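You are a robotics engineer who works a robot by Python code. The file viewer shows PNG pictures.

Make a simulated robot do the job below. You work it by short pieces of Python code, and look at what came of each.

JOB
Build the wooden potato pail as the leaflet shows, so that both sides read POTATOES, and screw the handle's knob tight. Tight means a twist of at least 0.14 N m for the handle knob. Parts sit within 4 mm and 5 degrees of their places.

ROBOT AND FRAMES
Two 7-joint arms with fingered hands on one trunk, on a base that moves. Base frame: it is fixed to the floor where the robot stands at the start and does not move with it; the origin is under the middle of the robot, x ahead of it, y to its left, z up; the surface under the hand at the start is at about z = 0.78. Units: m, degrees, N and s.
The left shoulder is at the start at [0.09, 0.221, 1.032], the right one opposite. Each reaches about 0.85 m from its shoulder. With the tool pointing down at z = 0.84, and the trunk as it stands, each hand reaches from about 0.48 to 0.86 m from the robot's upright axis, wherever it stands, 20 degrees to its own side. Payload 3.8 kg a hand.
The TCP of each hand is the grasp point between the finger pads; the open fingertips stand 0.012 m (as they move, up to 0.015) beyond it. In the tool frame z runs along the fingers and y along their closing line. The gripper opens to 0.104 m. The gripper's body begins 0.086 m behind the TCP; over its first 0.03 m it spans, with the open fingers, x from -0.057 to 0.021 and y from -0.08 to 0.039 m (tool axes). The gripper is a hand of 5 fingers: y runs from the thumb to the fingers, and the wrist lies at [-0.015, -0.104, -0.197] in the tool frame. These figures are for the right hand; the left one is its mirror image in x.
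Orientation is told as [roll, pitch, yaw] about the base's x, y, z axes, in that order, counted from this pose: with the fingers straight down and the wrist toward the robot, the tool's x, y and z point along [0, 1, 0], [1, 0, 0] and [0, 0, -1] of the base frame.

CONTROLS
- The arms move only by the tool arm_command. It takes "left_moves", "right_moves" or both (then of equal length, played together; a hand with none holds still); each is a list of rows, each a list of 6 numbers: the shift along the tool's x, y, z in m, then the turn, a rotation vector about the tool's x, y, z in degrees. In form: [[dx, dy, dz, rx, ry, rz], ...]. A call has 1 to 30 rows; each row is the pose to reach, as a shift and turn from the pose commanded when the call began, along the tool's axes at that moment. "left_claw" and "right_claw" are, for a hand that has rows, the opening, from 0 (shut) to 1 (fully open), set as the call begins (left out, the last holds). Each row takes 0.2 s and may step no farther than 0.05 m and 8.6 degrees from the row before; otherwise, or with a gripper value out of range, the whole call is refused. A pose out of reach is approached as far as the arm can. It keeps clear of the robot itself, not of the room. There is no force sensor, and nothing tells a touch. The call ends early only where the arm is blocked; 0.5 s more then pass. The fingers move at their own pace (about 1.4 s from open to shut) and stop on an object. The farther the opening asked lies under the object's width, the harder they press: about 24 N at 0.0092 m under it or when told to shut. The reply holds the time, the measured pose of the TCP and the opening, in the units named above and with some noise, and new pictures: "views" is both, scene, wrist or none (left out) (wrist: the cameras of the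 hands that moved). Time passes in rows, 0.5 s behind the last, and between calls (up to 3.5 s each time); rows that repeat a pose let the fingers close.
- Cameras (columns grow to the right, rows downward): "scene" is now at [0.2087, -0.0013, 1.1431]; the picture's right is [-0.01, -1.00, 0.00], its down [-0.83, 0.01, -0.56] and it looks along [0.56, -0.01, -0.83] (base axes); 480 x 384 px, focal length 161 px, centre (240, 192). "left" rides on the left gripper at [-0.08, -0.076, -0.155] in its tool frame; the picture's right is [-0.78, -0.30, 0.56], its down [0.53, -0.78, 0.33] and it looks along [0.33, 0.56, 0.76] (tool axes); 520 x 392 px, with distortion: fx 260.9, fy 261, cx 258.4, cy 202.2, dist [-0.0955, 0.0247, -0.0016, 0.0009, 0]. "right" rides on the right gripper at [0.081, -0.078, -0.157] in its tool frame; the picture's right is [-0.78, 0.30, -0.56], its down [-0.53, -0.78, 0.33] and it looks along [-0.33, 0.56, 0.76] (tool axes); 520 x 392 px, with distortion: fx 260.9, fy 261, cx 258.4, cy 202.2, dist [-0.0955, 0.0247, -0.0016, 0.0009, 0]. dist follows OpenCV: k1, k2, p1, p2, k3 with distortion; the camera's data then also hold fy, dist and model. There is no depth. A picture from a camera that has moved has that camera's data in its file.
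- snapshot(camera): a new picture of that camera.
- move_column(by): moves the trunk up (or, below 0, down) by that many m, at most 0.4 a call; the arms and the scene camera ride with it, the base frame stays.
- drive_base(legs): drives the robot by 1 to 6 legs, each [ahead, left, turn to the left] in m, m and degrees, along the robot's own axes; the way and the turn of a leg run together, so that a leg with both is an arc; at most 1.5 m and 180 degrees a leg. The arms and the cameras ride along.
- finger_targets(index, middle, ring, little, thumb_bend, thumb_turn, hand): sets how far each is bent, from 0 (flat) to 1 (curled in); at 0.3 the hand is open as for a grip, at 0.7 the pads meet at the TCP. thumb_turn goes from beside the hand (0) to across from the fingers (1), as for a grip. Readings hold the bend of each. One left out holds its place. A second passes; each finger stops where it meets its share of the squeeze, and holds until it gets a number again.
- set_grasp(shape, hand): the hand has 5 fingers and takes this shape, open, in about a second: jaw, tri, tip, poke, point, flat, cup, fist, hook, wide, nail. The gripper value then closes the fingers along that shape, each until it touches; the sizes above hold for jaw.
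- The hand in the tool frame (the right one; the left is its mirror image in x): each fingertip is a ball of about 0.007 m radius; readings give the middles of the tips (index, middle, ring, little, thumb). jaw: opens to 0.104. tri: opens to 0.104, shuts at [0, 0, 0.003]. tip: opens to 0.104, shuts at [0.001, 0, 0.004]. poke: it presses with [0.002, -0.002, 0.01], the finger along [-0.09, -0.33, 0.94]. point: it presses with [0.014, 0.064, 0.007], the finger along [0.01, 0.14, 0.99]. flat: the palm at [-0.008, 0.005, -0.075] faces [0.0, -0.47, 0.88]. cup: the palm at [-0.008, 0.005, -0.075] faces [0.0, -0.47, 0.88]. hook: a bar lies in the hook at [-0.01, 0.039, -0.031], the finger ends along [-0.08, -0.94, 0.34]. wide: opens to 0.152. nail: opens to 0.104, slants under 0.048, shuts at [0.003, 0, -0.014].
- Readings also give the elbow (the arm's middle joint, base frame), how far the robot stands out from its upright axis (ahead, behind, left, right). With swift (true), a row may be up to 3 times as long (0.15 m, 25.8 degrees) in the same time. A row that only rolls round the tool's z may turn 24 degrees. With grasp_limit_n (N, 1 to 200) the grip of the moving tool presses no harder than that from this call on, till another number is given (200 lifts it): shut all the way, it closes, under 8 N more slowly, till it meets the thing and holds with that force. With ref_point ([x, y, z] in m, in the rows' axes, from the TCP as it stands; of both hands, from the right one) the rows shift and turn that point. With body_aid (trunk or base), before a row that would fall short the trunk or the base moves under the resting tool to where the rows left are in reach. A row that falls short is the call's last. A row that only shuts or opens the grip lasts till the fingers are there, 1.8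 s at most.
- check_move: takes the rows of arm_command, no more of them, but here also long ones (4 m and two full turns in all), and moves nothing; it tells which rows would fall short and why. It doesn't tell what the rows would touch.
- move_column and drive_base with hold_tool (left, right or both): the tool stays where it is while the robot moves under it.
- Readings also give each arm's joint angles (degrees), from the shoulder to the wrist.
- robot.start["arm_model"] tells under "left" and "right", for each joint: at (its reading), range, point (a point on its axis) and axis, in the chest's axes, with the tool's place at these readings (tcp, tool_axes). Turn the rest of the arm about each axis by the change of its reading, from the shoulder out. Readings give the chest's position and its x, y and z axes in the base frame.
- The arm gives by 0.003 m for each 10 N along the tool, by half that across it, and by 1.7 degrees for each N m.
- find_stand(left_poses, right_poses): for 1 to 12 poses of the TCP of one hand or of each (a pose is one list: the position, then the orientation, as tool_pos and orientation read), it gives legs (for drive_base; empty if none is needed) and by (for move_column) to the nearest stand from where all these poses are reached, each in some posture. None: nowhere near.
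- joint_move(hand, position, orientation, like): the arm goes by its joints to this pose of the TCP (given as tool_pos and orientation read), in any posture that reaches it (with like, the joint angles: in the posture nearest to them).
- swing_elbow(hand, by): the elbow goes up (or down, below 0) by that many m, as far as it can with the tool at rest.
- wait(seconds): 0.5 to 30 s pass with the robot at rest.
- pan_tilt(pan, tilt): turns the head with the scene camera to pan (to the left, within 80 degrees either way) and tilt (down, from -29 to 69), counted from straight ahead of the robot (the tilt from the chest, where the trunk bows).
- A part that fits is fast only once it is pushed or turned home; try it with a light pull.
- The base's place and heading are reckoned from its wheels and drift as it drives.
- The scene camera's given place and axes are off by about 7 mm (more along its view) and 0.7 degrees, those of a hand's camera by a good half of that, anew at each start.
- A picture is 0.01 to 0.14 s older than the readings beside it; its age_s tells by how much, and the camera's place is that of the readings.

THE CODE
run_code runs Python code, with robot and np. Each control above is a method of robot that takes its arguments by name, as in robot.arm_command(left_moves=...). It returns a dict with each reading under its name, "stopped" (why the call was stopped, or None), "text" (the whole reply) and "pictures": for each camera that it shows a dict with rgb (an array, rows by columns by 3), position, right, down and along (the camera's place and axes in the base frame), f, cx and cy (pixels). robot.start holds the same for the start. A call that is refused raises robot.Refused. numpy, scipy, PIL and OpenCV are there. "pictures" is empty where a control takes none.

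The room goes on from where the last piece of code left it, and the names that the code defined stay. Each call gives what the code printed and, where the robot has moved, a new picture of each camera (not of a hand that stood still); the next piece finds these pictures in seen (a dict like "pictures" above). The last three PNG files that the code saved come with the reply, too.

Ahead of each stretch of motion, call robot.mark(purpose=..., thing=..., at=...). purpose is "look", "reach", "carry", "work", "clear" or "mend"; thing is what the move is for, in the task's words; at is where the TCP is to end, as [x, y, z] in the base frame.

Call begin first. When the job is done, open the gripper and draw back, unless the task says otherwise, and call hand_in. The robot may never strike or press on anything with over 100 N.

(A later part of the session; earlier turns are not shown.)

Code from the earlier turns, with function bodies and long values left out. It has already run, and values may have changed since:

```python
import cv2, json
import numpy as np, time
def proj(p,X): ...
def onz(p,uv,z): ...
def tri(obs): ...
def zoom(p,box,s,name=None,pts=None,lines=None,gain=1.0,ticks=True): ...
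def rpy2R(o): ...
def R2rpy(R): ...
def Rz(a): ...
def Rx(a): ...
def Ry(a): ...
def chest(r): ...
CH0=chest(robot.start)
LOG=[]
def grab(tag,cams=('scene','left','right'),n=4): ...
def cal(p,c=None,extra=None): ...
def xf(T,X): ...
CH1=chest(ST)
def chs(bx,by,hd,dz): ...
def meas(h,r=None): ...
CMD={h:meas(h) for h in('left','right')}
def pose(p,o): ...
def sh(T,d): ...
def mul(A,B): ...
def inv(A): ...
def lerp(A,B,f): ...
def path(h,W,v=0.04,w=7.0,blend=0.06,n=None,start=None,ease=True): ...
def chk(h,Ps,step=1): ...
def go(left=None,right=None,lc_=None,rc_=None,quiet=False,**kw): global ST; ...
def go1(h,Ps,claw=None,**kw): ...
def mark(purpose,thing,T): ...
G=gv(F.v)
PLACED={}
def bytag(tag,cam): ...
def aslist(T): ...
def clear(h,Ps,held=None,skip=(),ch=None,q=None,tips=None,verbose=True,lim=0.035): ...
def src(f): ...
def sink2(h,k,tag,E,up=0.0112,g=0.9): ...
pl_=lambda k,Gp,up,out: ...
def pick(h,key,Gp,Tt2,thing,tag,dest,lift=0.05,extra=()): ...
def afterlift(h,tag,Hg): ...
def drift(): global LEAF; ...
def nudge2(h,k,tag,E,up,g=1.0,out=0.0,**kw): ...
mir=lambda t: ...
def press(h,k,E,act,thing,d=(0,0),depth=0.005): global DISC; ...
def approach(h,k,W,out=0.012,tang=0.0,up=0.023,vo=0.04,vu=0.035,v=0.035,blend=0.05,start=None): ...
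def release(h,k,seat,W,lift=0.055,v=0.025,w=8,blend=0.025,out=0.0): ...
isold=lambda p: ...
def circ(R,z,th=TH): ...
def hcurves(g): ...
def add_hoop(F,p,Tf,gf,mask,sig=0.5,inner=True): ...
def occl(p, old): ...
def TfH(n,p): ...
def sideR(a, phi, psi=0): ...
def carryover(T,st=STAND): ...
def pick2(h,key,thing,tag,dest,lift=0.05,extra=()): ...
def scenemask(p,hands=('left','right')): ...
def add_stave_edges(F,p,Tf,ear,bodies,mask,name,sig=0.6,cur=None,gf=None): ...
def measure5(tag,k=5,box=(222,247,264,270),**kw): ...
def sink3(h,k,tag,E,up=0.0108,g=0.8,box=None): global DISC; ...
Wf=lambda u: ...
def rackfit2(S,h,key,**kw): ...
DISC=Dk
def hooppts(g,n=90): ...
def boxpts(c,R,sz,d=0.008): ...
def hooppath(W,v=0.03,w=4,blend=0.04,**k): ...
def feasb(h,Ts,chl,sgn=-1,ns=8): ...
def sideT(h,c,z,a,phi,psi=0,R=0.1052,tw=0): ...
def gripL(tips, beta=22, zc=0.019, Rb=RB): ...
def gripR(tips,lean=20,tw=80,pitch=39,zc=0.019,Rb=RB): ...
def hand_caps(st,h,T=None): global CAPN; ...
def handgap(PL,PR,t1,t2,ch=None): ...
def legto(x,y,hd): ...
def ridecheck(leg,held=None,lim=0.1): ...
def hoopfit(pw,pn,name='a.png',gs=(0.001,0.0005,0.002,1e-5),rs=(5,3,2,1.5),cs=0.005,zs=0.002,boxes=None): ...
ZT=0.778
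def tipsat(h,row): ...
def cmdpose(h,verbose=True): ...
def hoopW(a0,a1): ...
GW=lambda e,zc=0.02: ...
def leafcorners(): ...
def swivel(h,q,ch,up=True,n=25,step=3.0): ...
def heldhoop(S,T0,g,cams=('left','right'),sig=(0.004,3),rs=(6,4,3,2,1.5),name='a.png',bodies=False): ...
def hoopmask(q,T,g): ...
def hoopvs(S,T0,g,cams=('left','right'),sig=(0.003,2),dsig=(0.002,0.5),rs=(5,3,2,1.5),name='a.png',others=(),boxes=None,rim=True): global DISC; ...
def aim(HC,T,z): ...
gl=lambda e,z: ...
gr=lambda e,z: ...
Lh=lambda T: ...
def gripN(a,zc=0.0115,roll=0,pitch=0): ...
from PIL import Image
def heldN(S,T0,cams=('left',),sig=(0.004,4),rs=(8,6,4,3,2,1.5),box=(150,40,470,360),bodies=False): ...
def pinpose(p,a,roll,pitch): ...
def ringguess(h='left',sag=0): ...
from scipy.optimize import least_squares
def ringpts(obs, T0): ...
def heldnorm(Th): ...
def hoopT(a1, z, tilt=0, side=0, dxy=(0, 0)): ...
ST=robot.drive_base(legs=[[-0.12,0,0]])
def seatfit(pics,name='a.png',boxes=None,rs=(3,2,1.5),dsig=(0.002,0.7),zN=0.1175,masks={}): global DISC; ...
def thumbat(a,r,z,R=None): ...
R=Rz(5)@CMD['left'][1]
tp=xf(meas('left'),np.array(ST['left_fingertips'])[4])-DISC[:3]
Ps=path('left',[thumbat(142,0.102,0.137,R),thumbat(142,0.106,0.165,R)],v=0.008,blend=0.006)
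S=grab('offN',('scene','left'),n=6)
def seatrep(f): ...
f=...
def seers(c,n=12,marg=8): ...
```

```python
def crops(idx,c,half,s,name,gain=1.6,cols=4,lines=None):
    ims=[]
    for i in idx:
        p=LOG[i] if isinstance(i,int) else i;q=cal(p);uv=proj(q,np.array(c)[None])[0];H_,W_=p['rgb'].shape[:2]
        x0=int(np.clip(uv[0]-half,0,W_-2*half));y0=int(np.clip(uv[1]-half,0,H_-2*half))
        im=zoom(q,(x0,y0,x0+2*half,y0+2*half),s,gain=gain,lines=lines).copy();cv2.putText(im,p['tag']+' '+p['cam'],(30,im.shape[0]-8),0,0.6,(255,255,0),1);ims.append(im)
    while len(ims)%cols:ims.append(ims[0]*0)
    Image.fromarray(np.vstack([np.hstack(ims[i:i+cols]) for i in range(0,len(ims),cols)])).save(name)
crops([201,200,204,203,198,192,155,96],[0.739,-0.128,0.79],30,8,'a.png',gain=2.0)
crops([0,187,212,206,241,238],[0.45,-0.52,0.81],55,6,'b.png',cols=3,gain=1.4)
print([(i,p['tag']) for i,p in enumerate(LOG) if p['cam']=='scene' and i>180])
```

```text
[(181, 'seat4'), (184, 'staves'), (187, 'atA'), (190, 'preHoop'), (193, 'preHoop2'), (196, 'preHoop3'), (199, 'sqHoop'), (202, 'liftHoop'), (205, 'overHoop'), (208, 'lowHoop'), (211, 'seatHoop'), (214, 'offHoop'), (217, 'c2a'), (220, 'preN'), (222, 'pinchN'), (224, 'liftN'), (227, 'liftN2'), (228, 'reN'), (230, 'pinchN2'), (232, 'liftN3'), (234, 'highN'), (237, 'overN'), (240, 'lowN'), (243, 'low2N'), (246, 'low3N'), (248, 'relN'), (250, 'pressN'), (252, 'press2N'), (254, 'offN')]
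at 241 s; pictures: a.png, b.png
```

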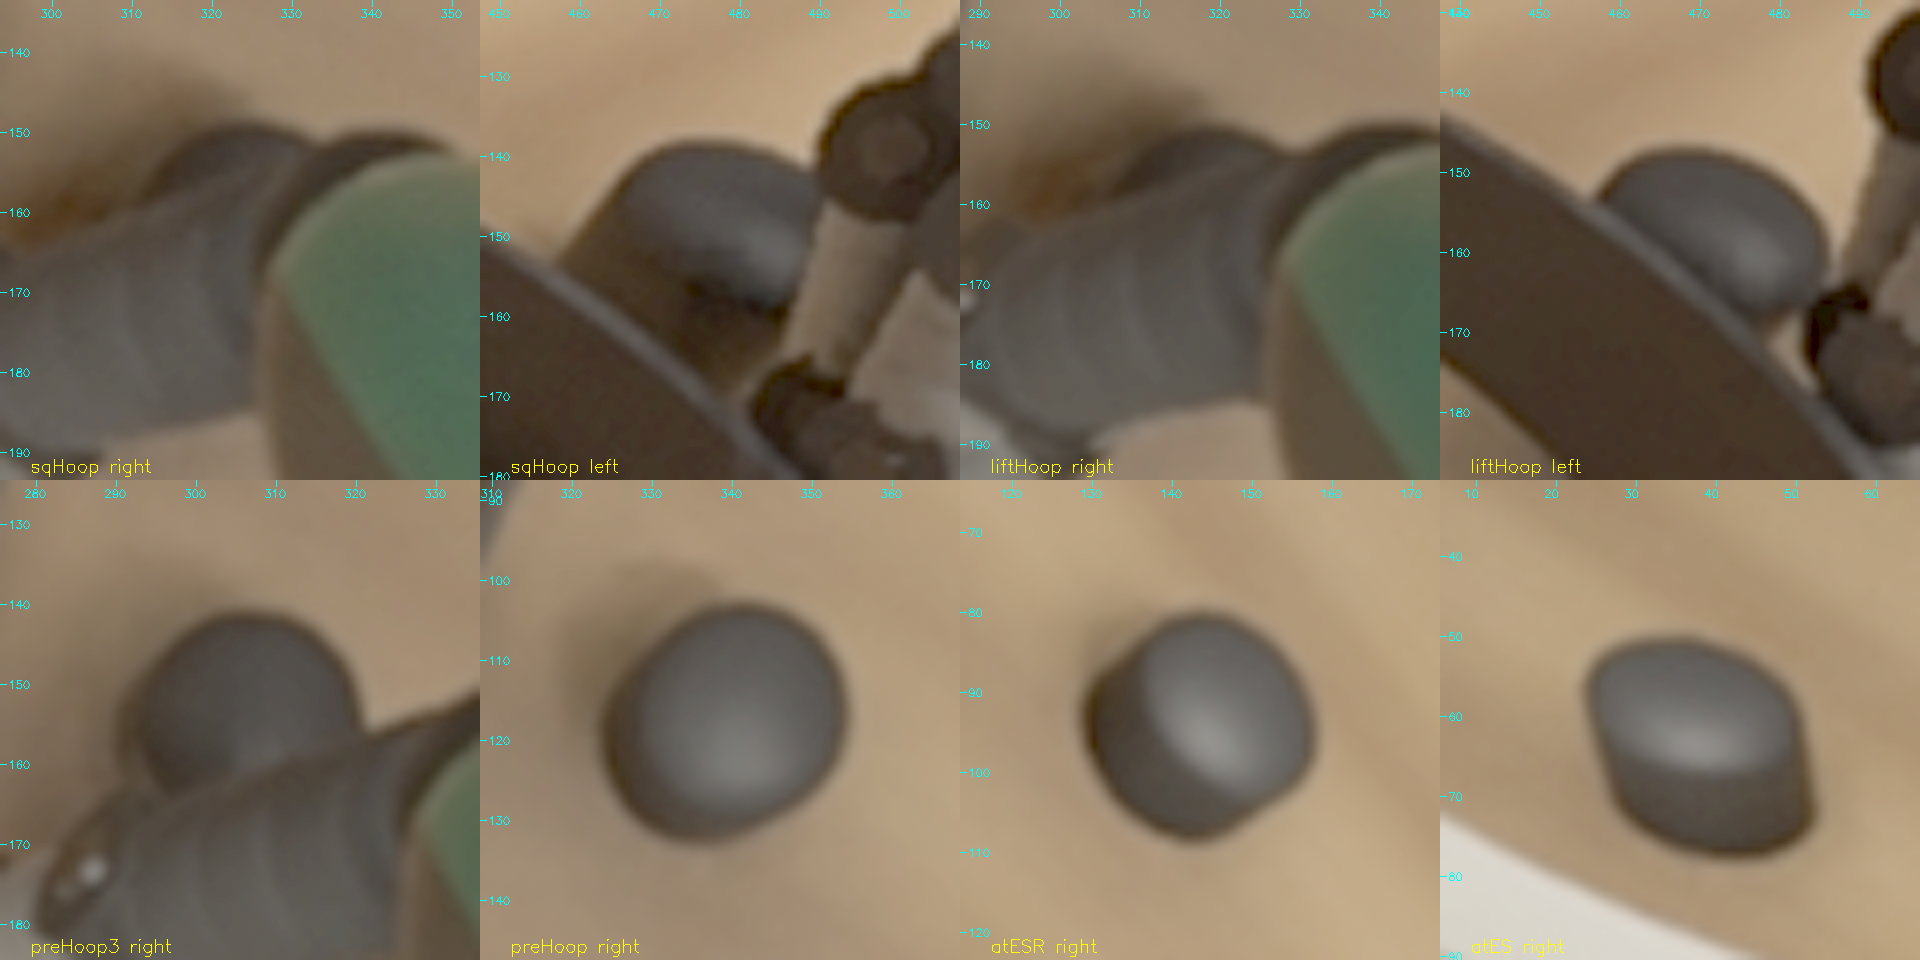

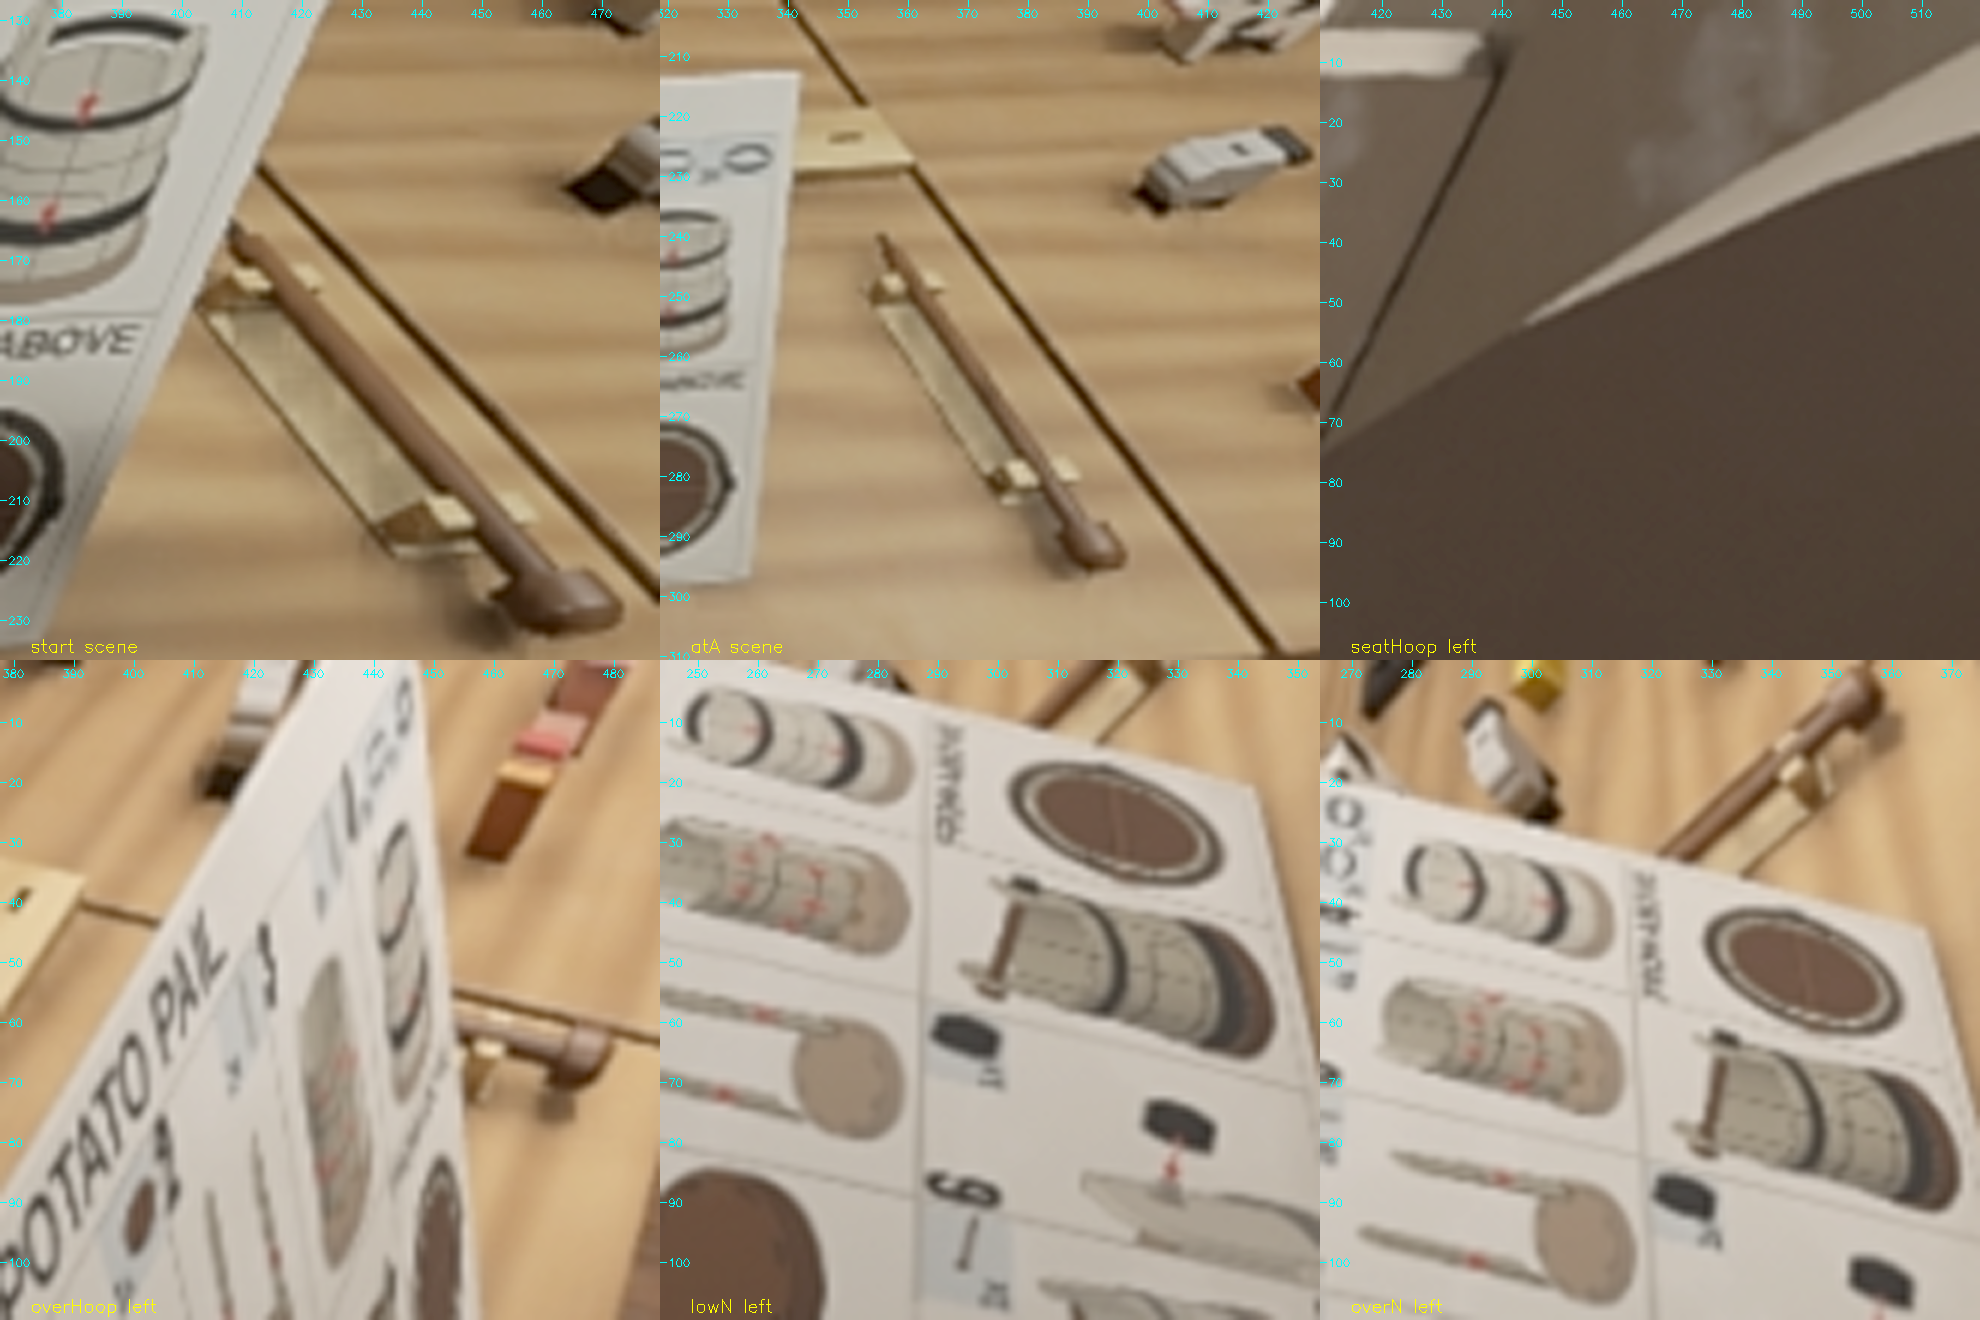

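```python
from scipy.ndimage import map_coordinates
def gray(p): return np.asarray(p['rgb'],float)@[0.5,0.35,0.15]
def revpts(prof,n=48):
    th=np.linspace(0,2*np.pi,n,endpoint=False);return np.vstack([circ(r,z,th) for r,z in prof])
def knobprof(g): # R, Hc, Hd
    return [(g[0],0),(g[0],g[1])]+[(g[0]*np.cos(t),g[1]+g[2]*np.sin(t)) for t in np.linspace(0.2,1.5,7)]
def hull(q,X):
    U=proj(q,X);return U[cv2.convexHull(U.astype(np.float32),returnPoints=False)[:,0]]
def sdist(Hh,uv):
    a=Hh;b=np.roll(Hh,-1,0);t=b-a;n=np.c_[t[:,1],-t[:,0]];n/=np.linalg.norm(n,axis=1)[:,None]+1e-12
    if ((a-a.mean(0))*n).sum()<0:n=-n
    return ((uv[:,None]-a[None])*n[None]).sum(2).max(1)
def hulledges(p,Hh,r=3,n=40,thr=6,mask=None,pol=1):
    g_=gray(p);a=np.vstack([Hh,Hh[:1]]);s=np.r_[0,np.cumsum(np.linalg.norm(np.diff(a,axis=0),axis=1))];f=lambda t:np.c_[np.interp(t%s[-1],s,a[:,0]),np.interp(t%s[-1],s,a[:,1])]
    t=np.linspace(0,s[-1],n,endpoint=False);U=f(t);T_=f(t+1)-f(t-1);N=np.c_[T_[:,1],-T_[:,0]];N/=np.linalg.norm(N,axis=1)[:,None]
    if ((U-U.mean(0))*N).sum()<0:N=-N
    d=np.arange(-r,r+.01,.1);out=[]
    for u,n_ in zip(U,N):
        if mask is not None and not mask(u[None])[0]:continue
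        X=u+d[:,None]*n_;v=pol*(map_coordinates(g_,(X+.6*n_).T[::-1],order=3,mode='nearest')-map_coordinates(g_,(X-.6*n_).T[::-1],order=3,mode='nearest'));i=v.argmax()
        if v[i]>thr and 0<i<len(d)-1:out.append(X[i])
    return np.array(out).reshape(-1,2)
KG=np.array([0.014,0.015,0.006]);idx=[192,155,96,171,154]
offs=np.zeros((len(idx),2));c0=np.array([0.739,-0.128])
for r_ in(6,4,2,1.5):
    E=[hulledges(LOG[i],hull(cal(LOG[i]),revpts(knobprof(KG))+np.r_[c0+o,ZT]),r_,thr=12) for i,o in zip(idx,offs)]
    def res(x):
        return np.concatenate([sdist(hull(cal(LOG[i]),revpts(knobprof(x[:3]))+np.r_[c0+o,ZT]),e) for i,o,e in zip(idx,x[3:].reshape(-1,2),E)])
    s=least_squares(res,np.r_[KG,offs.ravel()],x_scale=0.001,diff_step=None,loss='soft_l1',f_scale=0.4);KG=s.x[:3];offs=s.x[3:].reshape(-1,2)
print(KG,np.round(c0+offs,4),np.sqrt(np.mean(s.fun**2)))
# rod
obs={'tip':[(0,(408.3,163.5)),(187,(355.5,239.5))],'sh':[(0,(411.5,167)),(187,(357.2,243))],'hu':[(0,(460,225.5)),(187,(389,290.3))],'end':[(0,(469,229)),(187,(394,294))]}
for k,o in obs.items():print(k,tri([(cal(LOG[i]),np.array(u)) for i,u in o]),[np.round(onz(cal(LOG[i]),np.array(u),0.812),4) for i,u in o])
Image.fromarray(np.hstack([zoom(LOG[0],(395,150,480,240),10,gain=1.4),zoom(LOG[187],(340,228,410,303),12,gain=1.4)])).save('a.png')
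crops([192,155,96,171],[0.739,-0.128,0.79],25,9,'b.png',gain=2.0,lines=[circ(r,z)+np.r_[c0+offs[0],ZT] for r,z in knobprof(KG)[:2]])
```

```text
[0.0137 0.0164 0.005 ] [[ 0.7399 -0.1282]
 [ 0.7417 -0.1275]
 [ 0.7394 -0.1296]
 [ 0.7408 -0.1275]
 [ 0.7412 -0.1274]] 0.09246622835468543
tip (array([ 0.527 , -0.4959,  0.8028]), [array([-0.4, -0.3]), array([0.3, 0.3])]) [array([ 0.5173, -0.4828,  0.812 ]), array([ 0.5229, -0.4879,  0.812 ])]
sh (array([ 0.5083, -0.4892,  0.8081]), [array([-0.2, -0.2]), array([0.2, 0.2])]) [array([ 0.504 , -0.4838,  0.812 ]), array([ 0.5069, -0.4858,  0.812 ])]
hu (array([ 0.3369, -0.5024,  0.8003]), [array([-0.1, -0.1]), array([0.1, 0.1])]) [array([ 0.3323, -0.4851,  0.812 ]), array([ 0.334 , -0.4926,  0.812 ])]
end (array([ 0.3247, -0.5046,  0.8079]), [array([0.2, 0.3]), array([-0.1, -0.2])]) [array([ 0.3239, -0.4986,  0.812 ]), array([ 0.3231, -0.5012,  0.812 ])]
at 241 s; pictures: a.png, b.png
```

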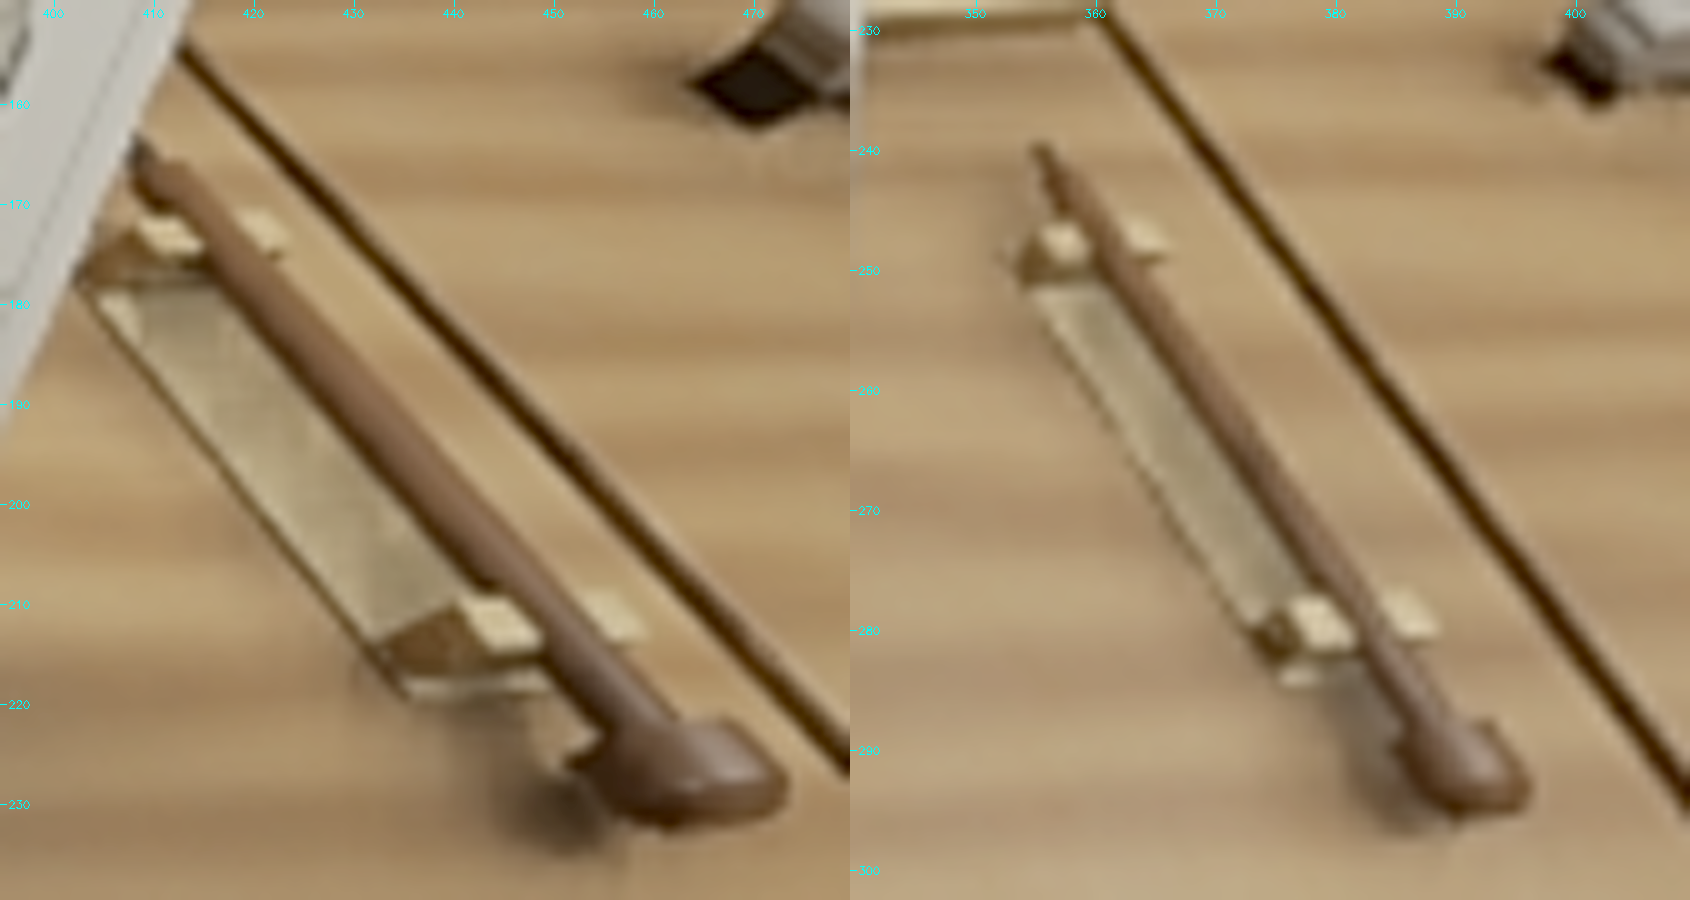

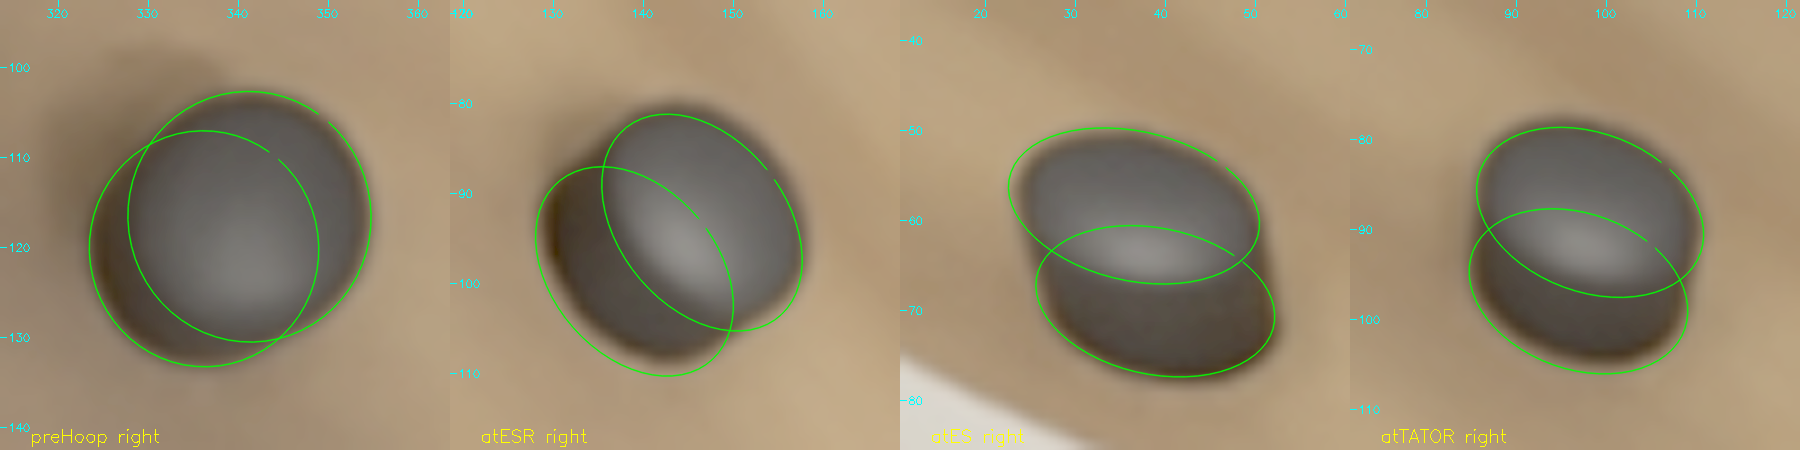

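```python
KNOB=np.array([0.7405,-0.128,ZT])
RODP=np.array([0.337,-0.501,0.806]);RODY=3.5   # head underside centre, yaw
def rodaxis(D=None):
    D=DISC if D is None else D;u=Rz(D[3])@np.array([0,1.,0]);return D[:3]+[0,0,G['hh']],u
def knobtool(s,psi,tilt=0):
    # tool pose with tool z along -u, TCP s beyond the pail's centre; psi=0: wrist toward the robot
    c,u=rodaxis();z=-u;y=np.cross(u,[0,0,1.]);x=np.cross(y,z);return (c+u*s,np.c_[x,y,z]@Rz(psi))
print(np.round(knobtool(0.11,0)[1],2), CH0[0],CH1[0])
ps=np.arange(-180,181,20)
for bx,by,hd in((-0.05,0.1,0),(-0.05,0.25,0),(-0.1,0.25,0),(-0.03,0.15,10)):
  for dz in(0.0,0.17):
    c_=chs(bx,by,hd,dz);Ts=[knobtool(0.11,p) for p in ps]
    for sg in(-1,1):
        mg,q=feasb('left',Ts,[c_],sg,10);print((bx,by,hd,dz,sg),' '.join('%3d'%m for m in mg[0]))
print(' '*24,' '.join('%3d'%(p/10) for p in ps))
```

```text
[[ 0.    1.    0.04]
 [ 0.    0.04 -1.  ]
 [-1.    0.    0.  ]] [0.0531 0.0005 1.044 ] [-0.0187  0.0006  1.2729]
(-0.05, 0.1, 0, 0.0, -1)  -1  -1   5  13  18  21  21  21  16  20   4  -1  -1  -1   9   4  -1  -1  -1
(-0.05, 0.1, 0, 0.0, 1)  -1   2   5  13  30  33  26  22  20  20  24  29  36  29  25  11   5  -1  -1
(-0.05, 0.1, 0, 0.17, -1)  -1  -1   9  21  31  40  13  -1  -1  14  23  25  -1  -1  -1  -1  -1  -1  -1
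(-0.05, 0.1, 0, 0.17, 1)  -1   2  11  23  38  47  42   8  14  45  53  44  28  15  -1  -1  -1  -1  -1
(-0.05, 0.25, 0, 0.0, -1)   4   2  11  21  24  16   9   4   2   2  -1  -1  -1  -1  -1  -1  -1   7   4
(-0.05, 0.25, 0, 0.0, 1)  20  23  28  32  24  16   9   4   2   2   6  13  20  28  36  35  27  22  21
(-0.05, 0.25, 0, 0.17, -1)   5  16  25  34  40  32  26  24  25  30  37  -1  28  -1  -1   2   2   2   6
(-0.05, 0.25, 0, 0.17, 1)  12  21  30  41  40  32  26  24  25  30  37  47  50  35  22  12   7   7  12
(-0.1, 0.25, 0, 0.0, -1)   2   2  13  23  34  27  19  14  11  12  16  -1  -1  -1  -1  -1  -1   3   2
(-0.1, 0.25, 0, 0.0, 1)  16  18  24  31  36  27  19  14  11  12  16  22  30  39  44  32  22  17  15
(-0.1, 0.25, 0, 0.17, -1)   2   8  20  31  42  43  37  34  35  39  37  33  -1  -1  11   2  -1  -1   2
(-0.1, 0.25, 0, 0.17, 1)   2  12  25  38  51  43  37  34  35  39  47  57  47  31  16   3  -1  -1   2
(-0.03, 0.15, 10, 0.0, -1)   2   2  11  18  26  28  21  16   7  15  -1  23  -1  -1  -1  -1  -1   2   2
(-0.03, 0.15, 10, 0.0, 1)   6   8  14  21  32  28  21  16  14  15  18  24  32  40  34  22  13   7   6
(-0.03, 0.15, 10, 0.17, -1)  -1   2  13  26  35  44  39  36  37  -1  25  25  24  -1   2  -1  -1  -1  -1
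(-0.03, 0.15, 10, 0.17, 1)  -1   4  16  27  41  44  39  36  27  42  49  52  36  21   6  -1  -1  -1  -1
                         -18 -16 -14 -12 -10  -8  -6  -4  -2   0   2   4   6   8  10  12  14  16  18
at 241 s; pictures: none, as the robot has not moved
```

```python
ch=chest(ST);b0=ST['robot x, y, heading'];Bc=(np.array([b0[0],b0[1],0]),Rz(b0[2]));chb=mul(inv(Bc),ch)
def chat(bx,by,hd): return mul((np.array([bx,by,0.]),Rz(hd)),chb)
def rodgrip(s,pitch=0,side=0):
    # rod frame: x along the rod from the head's underside, z up; tool from above, index toward the stud
    R=Rx(pitch)@Rz(-90)@rpy2R([0,0,0]);R=Ry(side)@R;return (np.array([s,0,0])-R@np.array([0,0,0.003]),R)
RT=(RODP,Rz(RODY));TR=mul(RT,rodgrip(0.066));print(np.round(aslist(TR),3))
yaws=np.arange(-120,31,15)
for bx,by,hd in((0.06,-0.05,0),(0.06,-0.12,0),(0.06,-0.2,0),(0.05,-0.1,-12),(0.05,-0.18,-12),(0.02,-0.2,0),(-0.0575,0.005,0)):
    c_=chat(bx,by,hd)
    mg,q=feasb('left',[pose(KNOB+[0,0,0.015],[0,0,y]) for y in yaws],[c_],-1,10)
    m2=[feasb('right',[TR,sh(TR,[0,0,0.1])],[c_],sg,16) for sg in(-1,1)]
    print((bx,by,hd),' '.join('%3d'%m for m in mg[0]),'| rod',[(np.round(m[0][0]).tolist(),np.round(m[1][0,0]).tolist()) for m in m2])
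print(yaws)
c,u=rodaxis()
def rodin(d,D=None):
    # rod frame with the head's underside d short of home
    c,u=rodaxis(D);return (c-u*(0.0855+d),Rz((DISC if D is None else D)[3]+90))
for bx,by,hd in((-0.1,0.2,0),(-0.08,0.18,0)):
  for pit in(0,20,40,-20):
    Ts=[mul(rodin(d),rodgrip(s,pit)) for d,s in((0.2,0.066),(0.085,0.066),(0.085,0.125),(0,0.125))]
    for sg in(-1,1):
        mg,q=feasb('right',Ts,[chat(bx,by,hd)],sg,16);print((bx,by,pit,sg),np.round(mg[0]),np.round(q[0,0]),np.round(q[0,3]),np.round(R2rpy(Ts[0][1])))
```

```text
[  0.403  -0.497   0.809   0.      0.    -86.5  ]
(0.06, -0.05, 0)  -1  -1  -1  -1  -1  -1  -1  -1  -1  -1  -1 | rod [([28.0, 18.0], [51.0, 81.0, -83.0, 115.0, 38.0, -87.0, 135.0]), ([24.0, 18.0], [71.0, 80.0, -104.0, 115.0, -140.0, 85.0, -43.0])]
(0.06, -0.12, 0)  -1  -1  -1  -1  -1  -1  -1  -1  -1  -1  -1 | rod [([20.0, 10.0], [59.0, 72.0, -91.0, 119.0, 39.0, -95.0, 143.0]), ([22.0, 12.0], [73.0, 72.0, -106.0, 119.0, -138.0, 93.0, -34.0])]
(0.06, -0.2, 0)  -1  -1  -1  -1  -1  -1  22  31  29  23  -1 | rod [([10.0, 5.0], [60.0, 60.0, -92.0, 120.0, 41.0, -105.0, 152.0]), ([18.0, 11.0], [82.0, 57.0, -116.0, 120.0, -130.0, 97.0, -21.0])]
(0.05, -0.1, -12)  -1  -1  -1  -1  -1  23  35  36  33  26  -1 | rod [([18.0, 13.0], [59.0, 57.0, -85.0, 107.0, 35.0, -97.0, 131.0]), ([27.0, 18.0], [84.0, 54.0, -115.0, 107.0, -133.0, 88.0, -39.0])]
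(0.05, -0.18, -12)  -1  -1  -1  -1   9  37  47  51  48  44  37 | rod [([14.0, 10.0], [3.0, -5.0, -11.0, 109.0, -43.0, -101.0, 73.0]), ([23.0, 18.0], [87.0, 42.0, -119.0, 109.0, -127.0, 92.0, -28.0])]
(0.02, -0.2, 0)  -1  -1  -1  -1  -1  -1  -1  -1  -1  -1  -1 | rod [([13.0, 7.0], [1.0, -6.0, -1.0, 112.0, -45.0, -102.0, 75.0]), ([21.0, 13.0], [86.0, 53.0, -118.0, 112.0, -126.0, 94.0, -24.0])]
(-0.0575, 0.005, 0)  -1  -1  -1  -1  -1  -1  -1  -1  -1  -1  -1 | rod [([34.0, 25.0], [62.0, 66.0, -84.0, 86.0, 43.0, -81.0, 118.0]), ([34.0, 28.0], [79.0, 66.0, -107.0, 86.0, -130.0, 76.0, -57.0])]
[-120 -105  -90  -75  -60  -45  -30  -15    0   15   30]
(-0.1, 0.2, 0, -1) [27. 34. 36. 31.] [ 55.  47. -51. 117.  41. -86.  51.] [ 90.   8. -90.  91.  49. -84.  83.] [0. 0. 2.]
(-0.1, 0.2, 0, 1) [27. 34. 40. 30.] [  88.   55.  -88.  117. -128.   71. -115.] [ 102.    7. -102.   91. -120.   75.  -91.] [0. 0. 2.]
(-0.1, 0.2, 20, -1) [35. 35. 35. 26.] [ 91.  46. -87.  99.  75. -80.  52.] [ 94.   3. -90.  72.  74. -83.  68.] [ 0. 20.  2.]
(-0.1, 0.2, 20, 1) [42. 40. 39. 25.] [ 103.   45. -102.   99.  -98.   73. -127.] [ 100.    2.  -98.   72.  -98.   78. -111.] [ 0. 20.  2.]
(-0.1, 0.2, 40, -1) [25. 26. 25. 12.] [ 96.  34. -93.  75.  94. -90.  39.] [ 93. -11. -89.  40.  91. -92.  48.] [ 0. 40.  2.]
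(-0.1, 0.2, 40, 1) [29. 30. 27. 12.] [ 101.   33. -102.   75.  -81.   86. -141.] [  95.  -11.  -93.   40.  -85.   90. -132.] [ 0. 40.  2.]
(-0.1, 0.2, -20, -1) [15. 22. 29. 27.] [ 30.  45. -36. 129.  12. -76.  50.] [ 87.  10. -96. 102.  25. -88.  96.] [ -0. -20.   2.]
(-0.1, 0.2, -20, 1) [ 6. 13. 21. 26.] [  93.   61. -104.  129. -158.   65.  -93.] [ 110.    3. -115.  102. -138.   76.  -67.] [ -0. -20.   2.]
(-0.08, 0.18, 0, -1) [23. 31. 33. 28.] [ 61.  49. -59. 121.  42. -86.  59.] [ 89.   5. -89.  92.  48. -87.  85.] [0. 0. 2.]
(-0.08, 0.18, 0, 1) [23. 31. 39. 26.] [  90.   54.  -90.  121. -129.   74. -110.] [ 104.    3. -104.   92. -118.   76.  -87.] [0. 0. 2.]
(-0.08, 0.18, 20, -1) [35. 36. 34. 23.] [ 94.  45. -91. 103.  76. -80.  57.] [ 94.   0. -90.  73.  74. -84.  72.] [ 0. 20.  2.]
(-0.08, 0.18, 20, 1) [38. 40. 39. 23.] [  99.   45.  -97.  103. -102.   77. -122.] [  98.    0.  -95.   73. -101.   81. -107.] [ 0. 20.  2.]
(-0.08, 0.18, 40, -1) [26. 28. 26. 12.] [ 97.  34. -95.  81.  95. -89.  44.] [ 93. -11. -90.  44.  91. -92.  53.] [ 0. 40.  2.]
(-0.08, 0.18, 40, 1) [28. 30. 29. 12.] [  99.   34.  -98.   81.  -83.   87. -136.] [  95.  -11.  -94.   44.  -84.   90. -128.] [ 0. 40.  2.]
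(-0.08, 0.18, -20, -1) [12. 20. 26. 26.] [ 47.  54. -56. 132.  14. -77.  66.] [  91.    5. -100.  102.   29.  -89.  101.] [ -0. -20.   2.]
(-0.08, 0.18, -20, 1) [ 5. 15. 22. 22.] [  91.   59. -102.  132. -159.   70.  -91.] [ 111.   -1. -115.  102. -136.   79.  -64.] [ -0. -20.   2.]
at 241 s; pictures: none, as the robot has not moved
```

```python
p=cal(bytag('overN','right'));print('feet',onz(p,np.array([[186,158],[407,144]]),0.0))
print('base outline',np.round(onz(p,np.array([[220,230],[228,203],[250,187],[300,183],[235,280]]),0.2),3))
p=cal(bytag('offN','scene'));print('foot scene',onz(p,np.array([[315,300]]),0.0))
p=cal(bytag('overN','scene'));print('table edge',np.round(onz(p,np.array([[90,286],[230,275],[330,269],[400,264],[470,259]]),ZT),3))
print(ST['stands out'])
KS=(0.05,-0.15,-12);BK=(np.array([KS[0],KS[1],0]),Rz(KS[2]));b0=ST['robot x, y, heading'];Bc=(np.array([b0[0],b0[1],0]),Rz(b0[2]));back=mul(Bc,inv(BK))
CMD['left']=cmdpose('left');CMD['right']=cmdpose('right')
TLr=mul(back,pose([0.59,-0.02,1.10],[0,8,-10]));TRr=mul(back,pose([0.36,-0.50,0.92],[0,0,-72]));print(np.round(aslist(TLr),3),np.round(aslist(TRr),3))
PL=path('left',[sh(CMD['left'],[-0.008,0,0.085]),lerp(sh(CMD['left'],[0,0,0.14]),sh(TLr,[0,0,0.01]),0.35),TLr],v=0.04,w=7,blend=0.05,n=16)
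PR=path('right',[pose([0.25,-0.02,0.92],[10,22,-40]),TRr],v=0.04,w=7,blend=0.12,n=16)
bl,tl=clear('left',PL,lim=0.05);br,tr=clear('right',PR,lim=0.08)
print(chk('left',PL)[:100]);print(chk('right',PR)[:100])
print([np.round(q) for q,e in tr[::3]]);print([np.round(q) for q,e in tl[::3]])
zoom(bytag('offN','scene'),(0,130,480,384),4,'a.png',gain=1.8);
```

```text
feet [[ 0.2811  0.4357  0.    ]
 [ 0.3293 -0.5071  0.    ]]
base outline [[ 0.015  0.281  0.2  ]
 [ 0.107  0.251  0.2  ]
 [ 0.16   0.175  0.2  ]
 [ 0.17   0.004  0.2  ]
 [-0.165  0.235  0.2  ]]
foot scene [ 0.3347 -0.5362  0.    ]
table edge [[ 0.237  0.486  0.778]
 [ 0.259  0.035  0.778]
 [ 0.269 -0.309  0.778]
 [ 0.279 -0.562  0.778]
 [ 0.289 -0.827  0.778]]
[0.423, 0.362, 0.571, 0.339]
left commanded - believed (array([ 0.1, -0.2, -0. ]), array([ 0.  , -0.01,  0.01])) measured - commanded (array([-1., -0.,  0.]), array([-0.02,  0.17, -0.17]))
right commanded - believed (array([-0.9, -2. ,  0. ]), array([ 0.04, -0.02, -0.05])) measured - commanded (array([0.7, 0.4, 0.2]), array([-0.16, -0.03,  0.01]))
[0.444 0.243 1.1   0.    8.    1.9  ] [  0.318  -0.274   0.92    0.      0.    -60.1  ]
left 16 rows; ik err 0.0 q end [ 88.  62. -67. 110.  71. -87.  47.] | slot3-thb 24@0, slot4-f0 28@0, slot2-f3 30@0, hoopN-thb 34@0
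right 16 rows; ik err 0.0 q end [  84.   67. -100.  133.   44. -102.  128.] | leaf-f0 34@15
every row is in reach
left fingertips at the last pose, as now bent (base frame): [[0.467, 0.236, 1.
every row is in reach
right fingertips at the last pose, as now bent (base frame): [[0.355, -0.32, 0
[array([ 74.,   7., -98., 123.,  55., -85., 154.]), array([ 75.,  20., -95., 130.,  56., -91., 150.]), array([ 79.,  35., -95., 134.,  56., -95., 144.]), array([ 82.,  48., -97., 137.,  55., -98., 139.]), array([  84.,   60., -100.,  136.,   50., -101.,  133.]), array([  84.,   67., -100.,  133.,   44., -102.,  128.])]
[array([ 79., 106., -89., 125., 127., -38., -71.]), array([ 82., 107., -76., 128., 121., -47., -49.]), array([ 81.,  96., -65., 127., 101., -54., -11.]), array([ 81.,  83., -62., 123.,  85., -67.,  16.]), array([ 84.,  70., -64., 116.,  75., -80.,  36.]), array([ 88.,  62., -67., 110.,  71., -87.,  47.])]
at 241 s; pictures: scene, a.png
```

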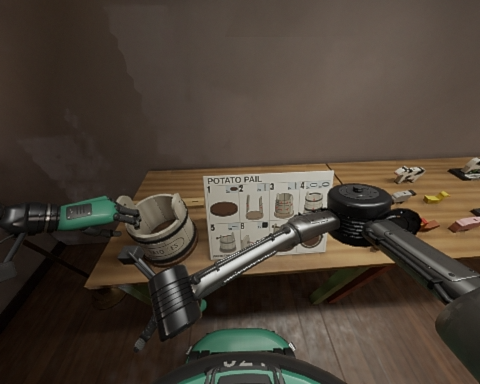

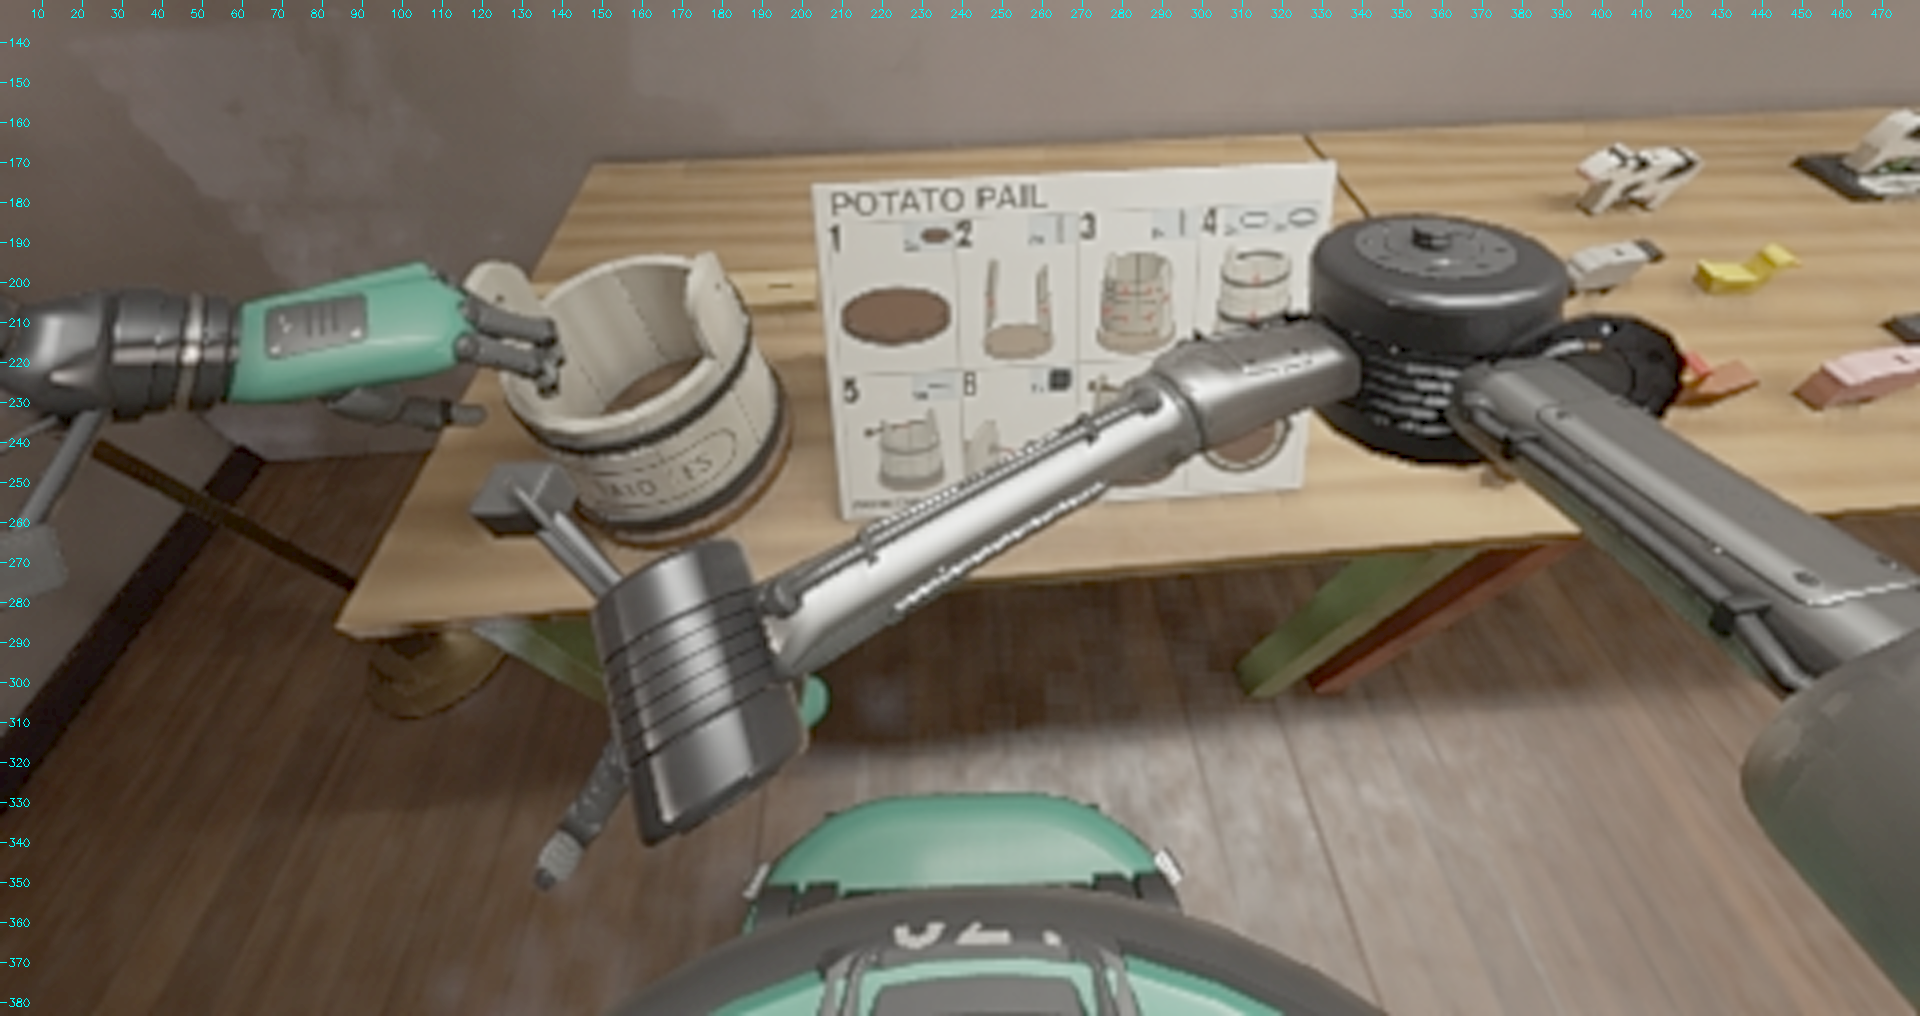

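```python
mark('reach','handle rod and knob',TR)
go(left=PL,right=PR,lc_=0.45,rc_=0.35)
print(ST['left_elbow'],ST['right_elbow'],ST['chest position'])
leg=legto(*KS);print(leg);ridecheck(leg,lim=0.09)
S=grab('readyK',n=6)
f=seatfit([S['scene']],boxes=[(110,180,205,275)],rs=(3,2,1.5));seatrep(f)
Image.fromarray(np.hstack([zoom(S[c],(0,0,520,392),1.9,gain=1.4) for c in('left','right')])).save('b.png')
```

```text
t 244.9 stopped None base [-0.0575, 0.0047, -0.1] chest [-0.0675, 0.0034, 1.222]
  left [0.4424, 0.2417, 1.0982] [0.0, 8.0, 2.1] open 0.0464 err mm [-1.7 -1.6 -1.8] deg [-0.   0.   0.2] q [88.9, 62.1, -69.1, 110.2, 71.5, -87.0, 47.8]
  right [0.316, -0.2756, 0.9194] [-0.1, 0.1, -60.3] open 0.0374 err mm [-2.  -1.7 -0.6] deg [ 0.   0.1 -0.2] q [93.4, 66.7, -110.3, 133.6, 46.8, -99.4, 130.3]
[0.1366, 0.4674, 1.2206] [0.1106, -0.4778, 1.207] [-0.0675, 0.0034, 1.222]
[0.1234, -0.1428, -11.9]
left [ 0.588 -0.021  1.098] [('leaf', 54, 'thb', 0.5), ('slot6', 75, 'thb', 0.14)]
right [ 0.358 -0.501  0.919] [('leaf', 44, 'f0', 0.14)]
disc [0.3944 0.2681 0.8024 2.3986 0.0905] moved [-0.5  1.2 -0. ] rms 0.48
N off mm [ 0.3 -0.2  1. ] tilt [0.4 1.1] sd [0.9 0.9 2.5]
W off mm [-0.2  0.4  1.1] tilt [-1. -1.] sd [0.9 0.9 2.7]
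N [2.6, 2.7, 1.6, 0.4]
W [-1.2, -0.6, 1.3, 2.7]
0 [-0.  0. -0.] [-0.  -0.2 -0. ]
1 [ 0.  -0.   0.1] [0.  1.  0.1]
2 [-0.   0.  -0.1] [-0.1 -0.1  0. ]
3 [-0.  0. -0.] [-0.  -0.2 -0.1]
4 [-0.  0.  0.] [-0. -0. -0.]
5 [-0.1  0.   0.1] [-0.  -0.4 -0. ]
6 [ 0.  -0.1 -0.1] [ 0.3 -0.   0.5]
7 [-0.  0.  0.] [-0.  -0.2 -0.1]
at 245 s; pictures: scene, right, left, a.png, b.png
```

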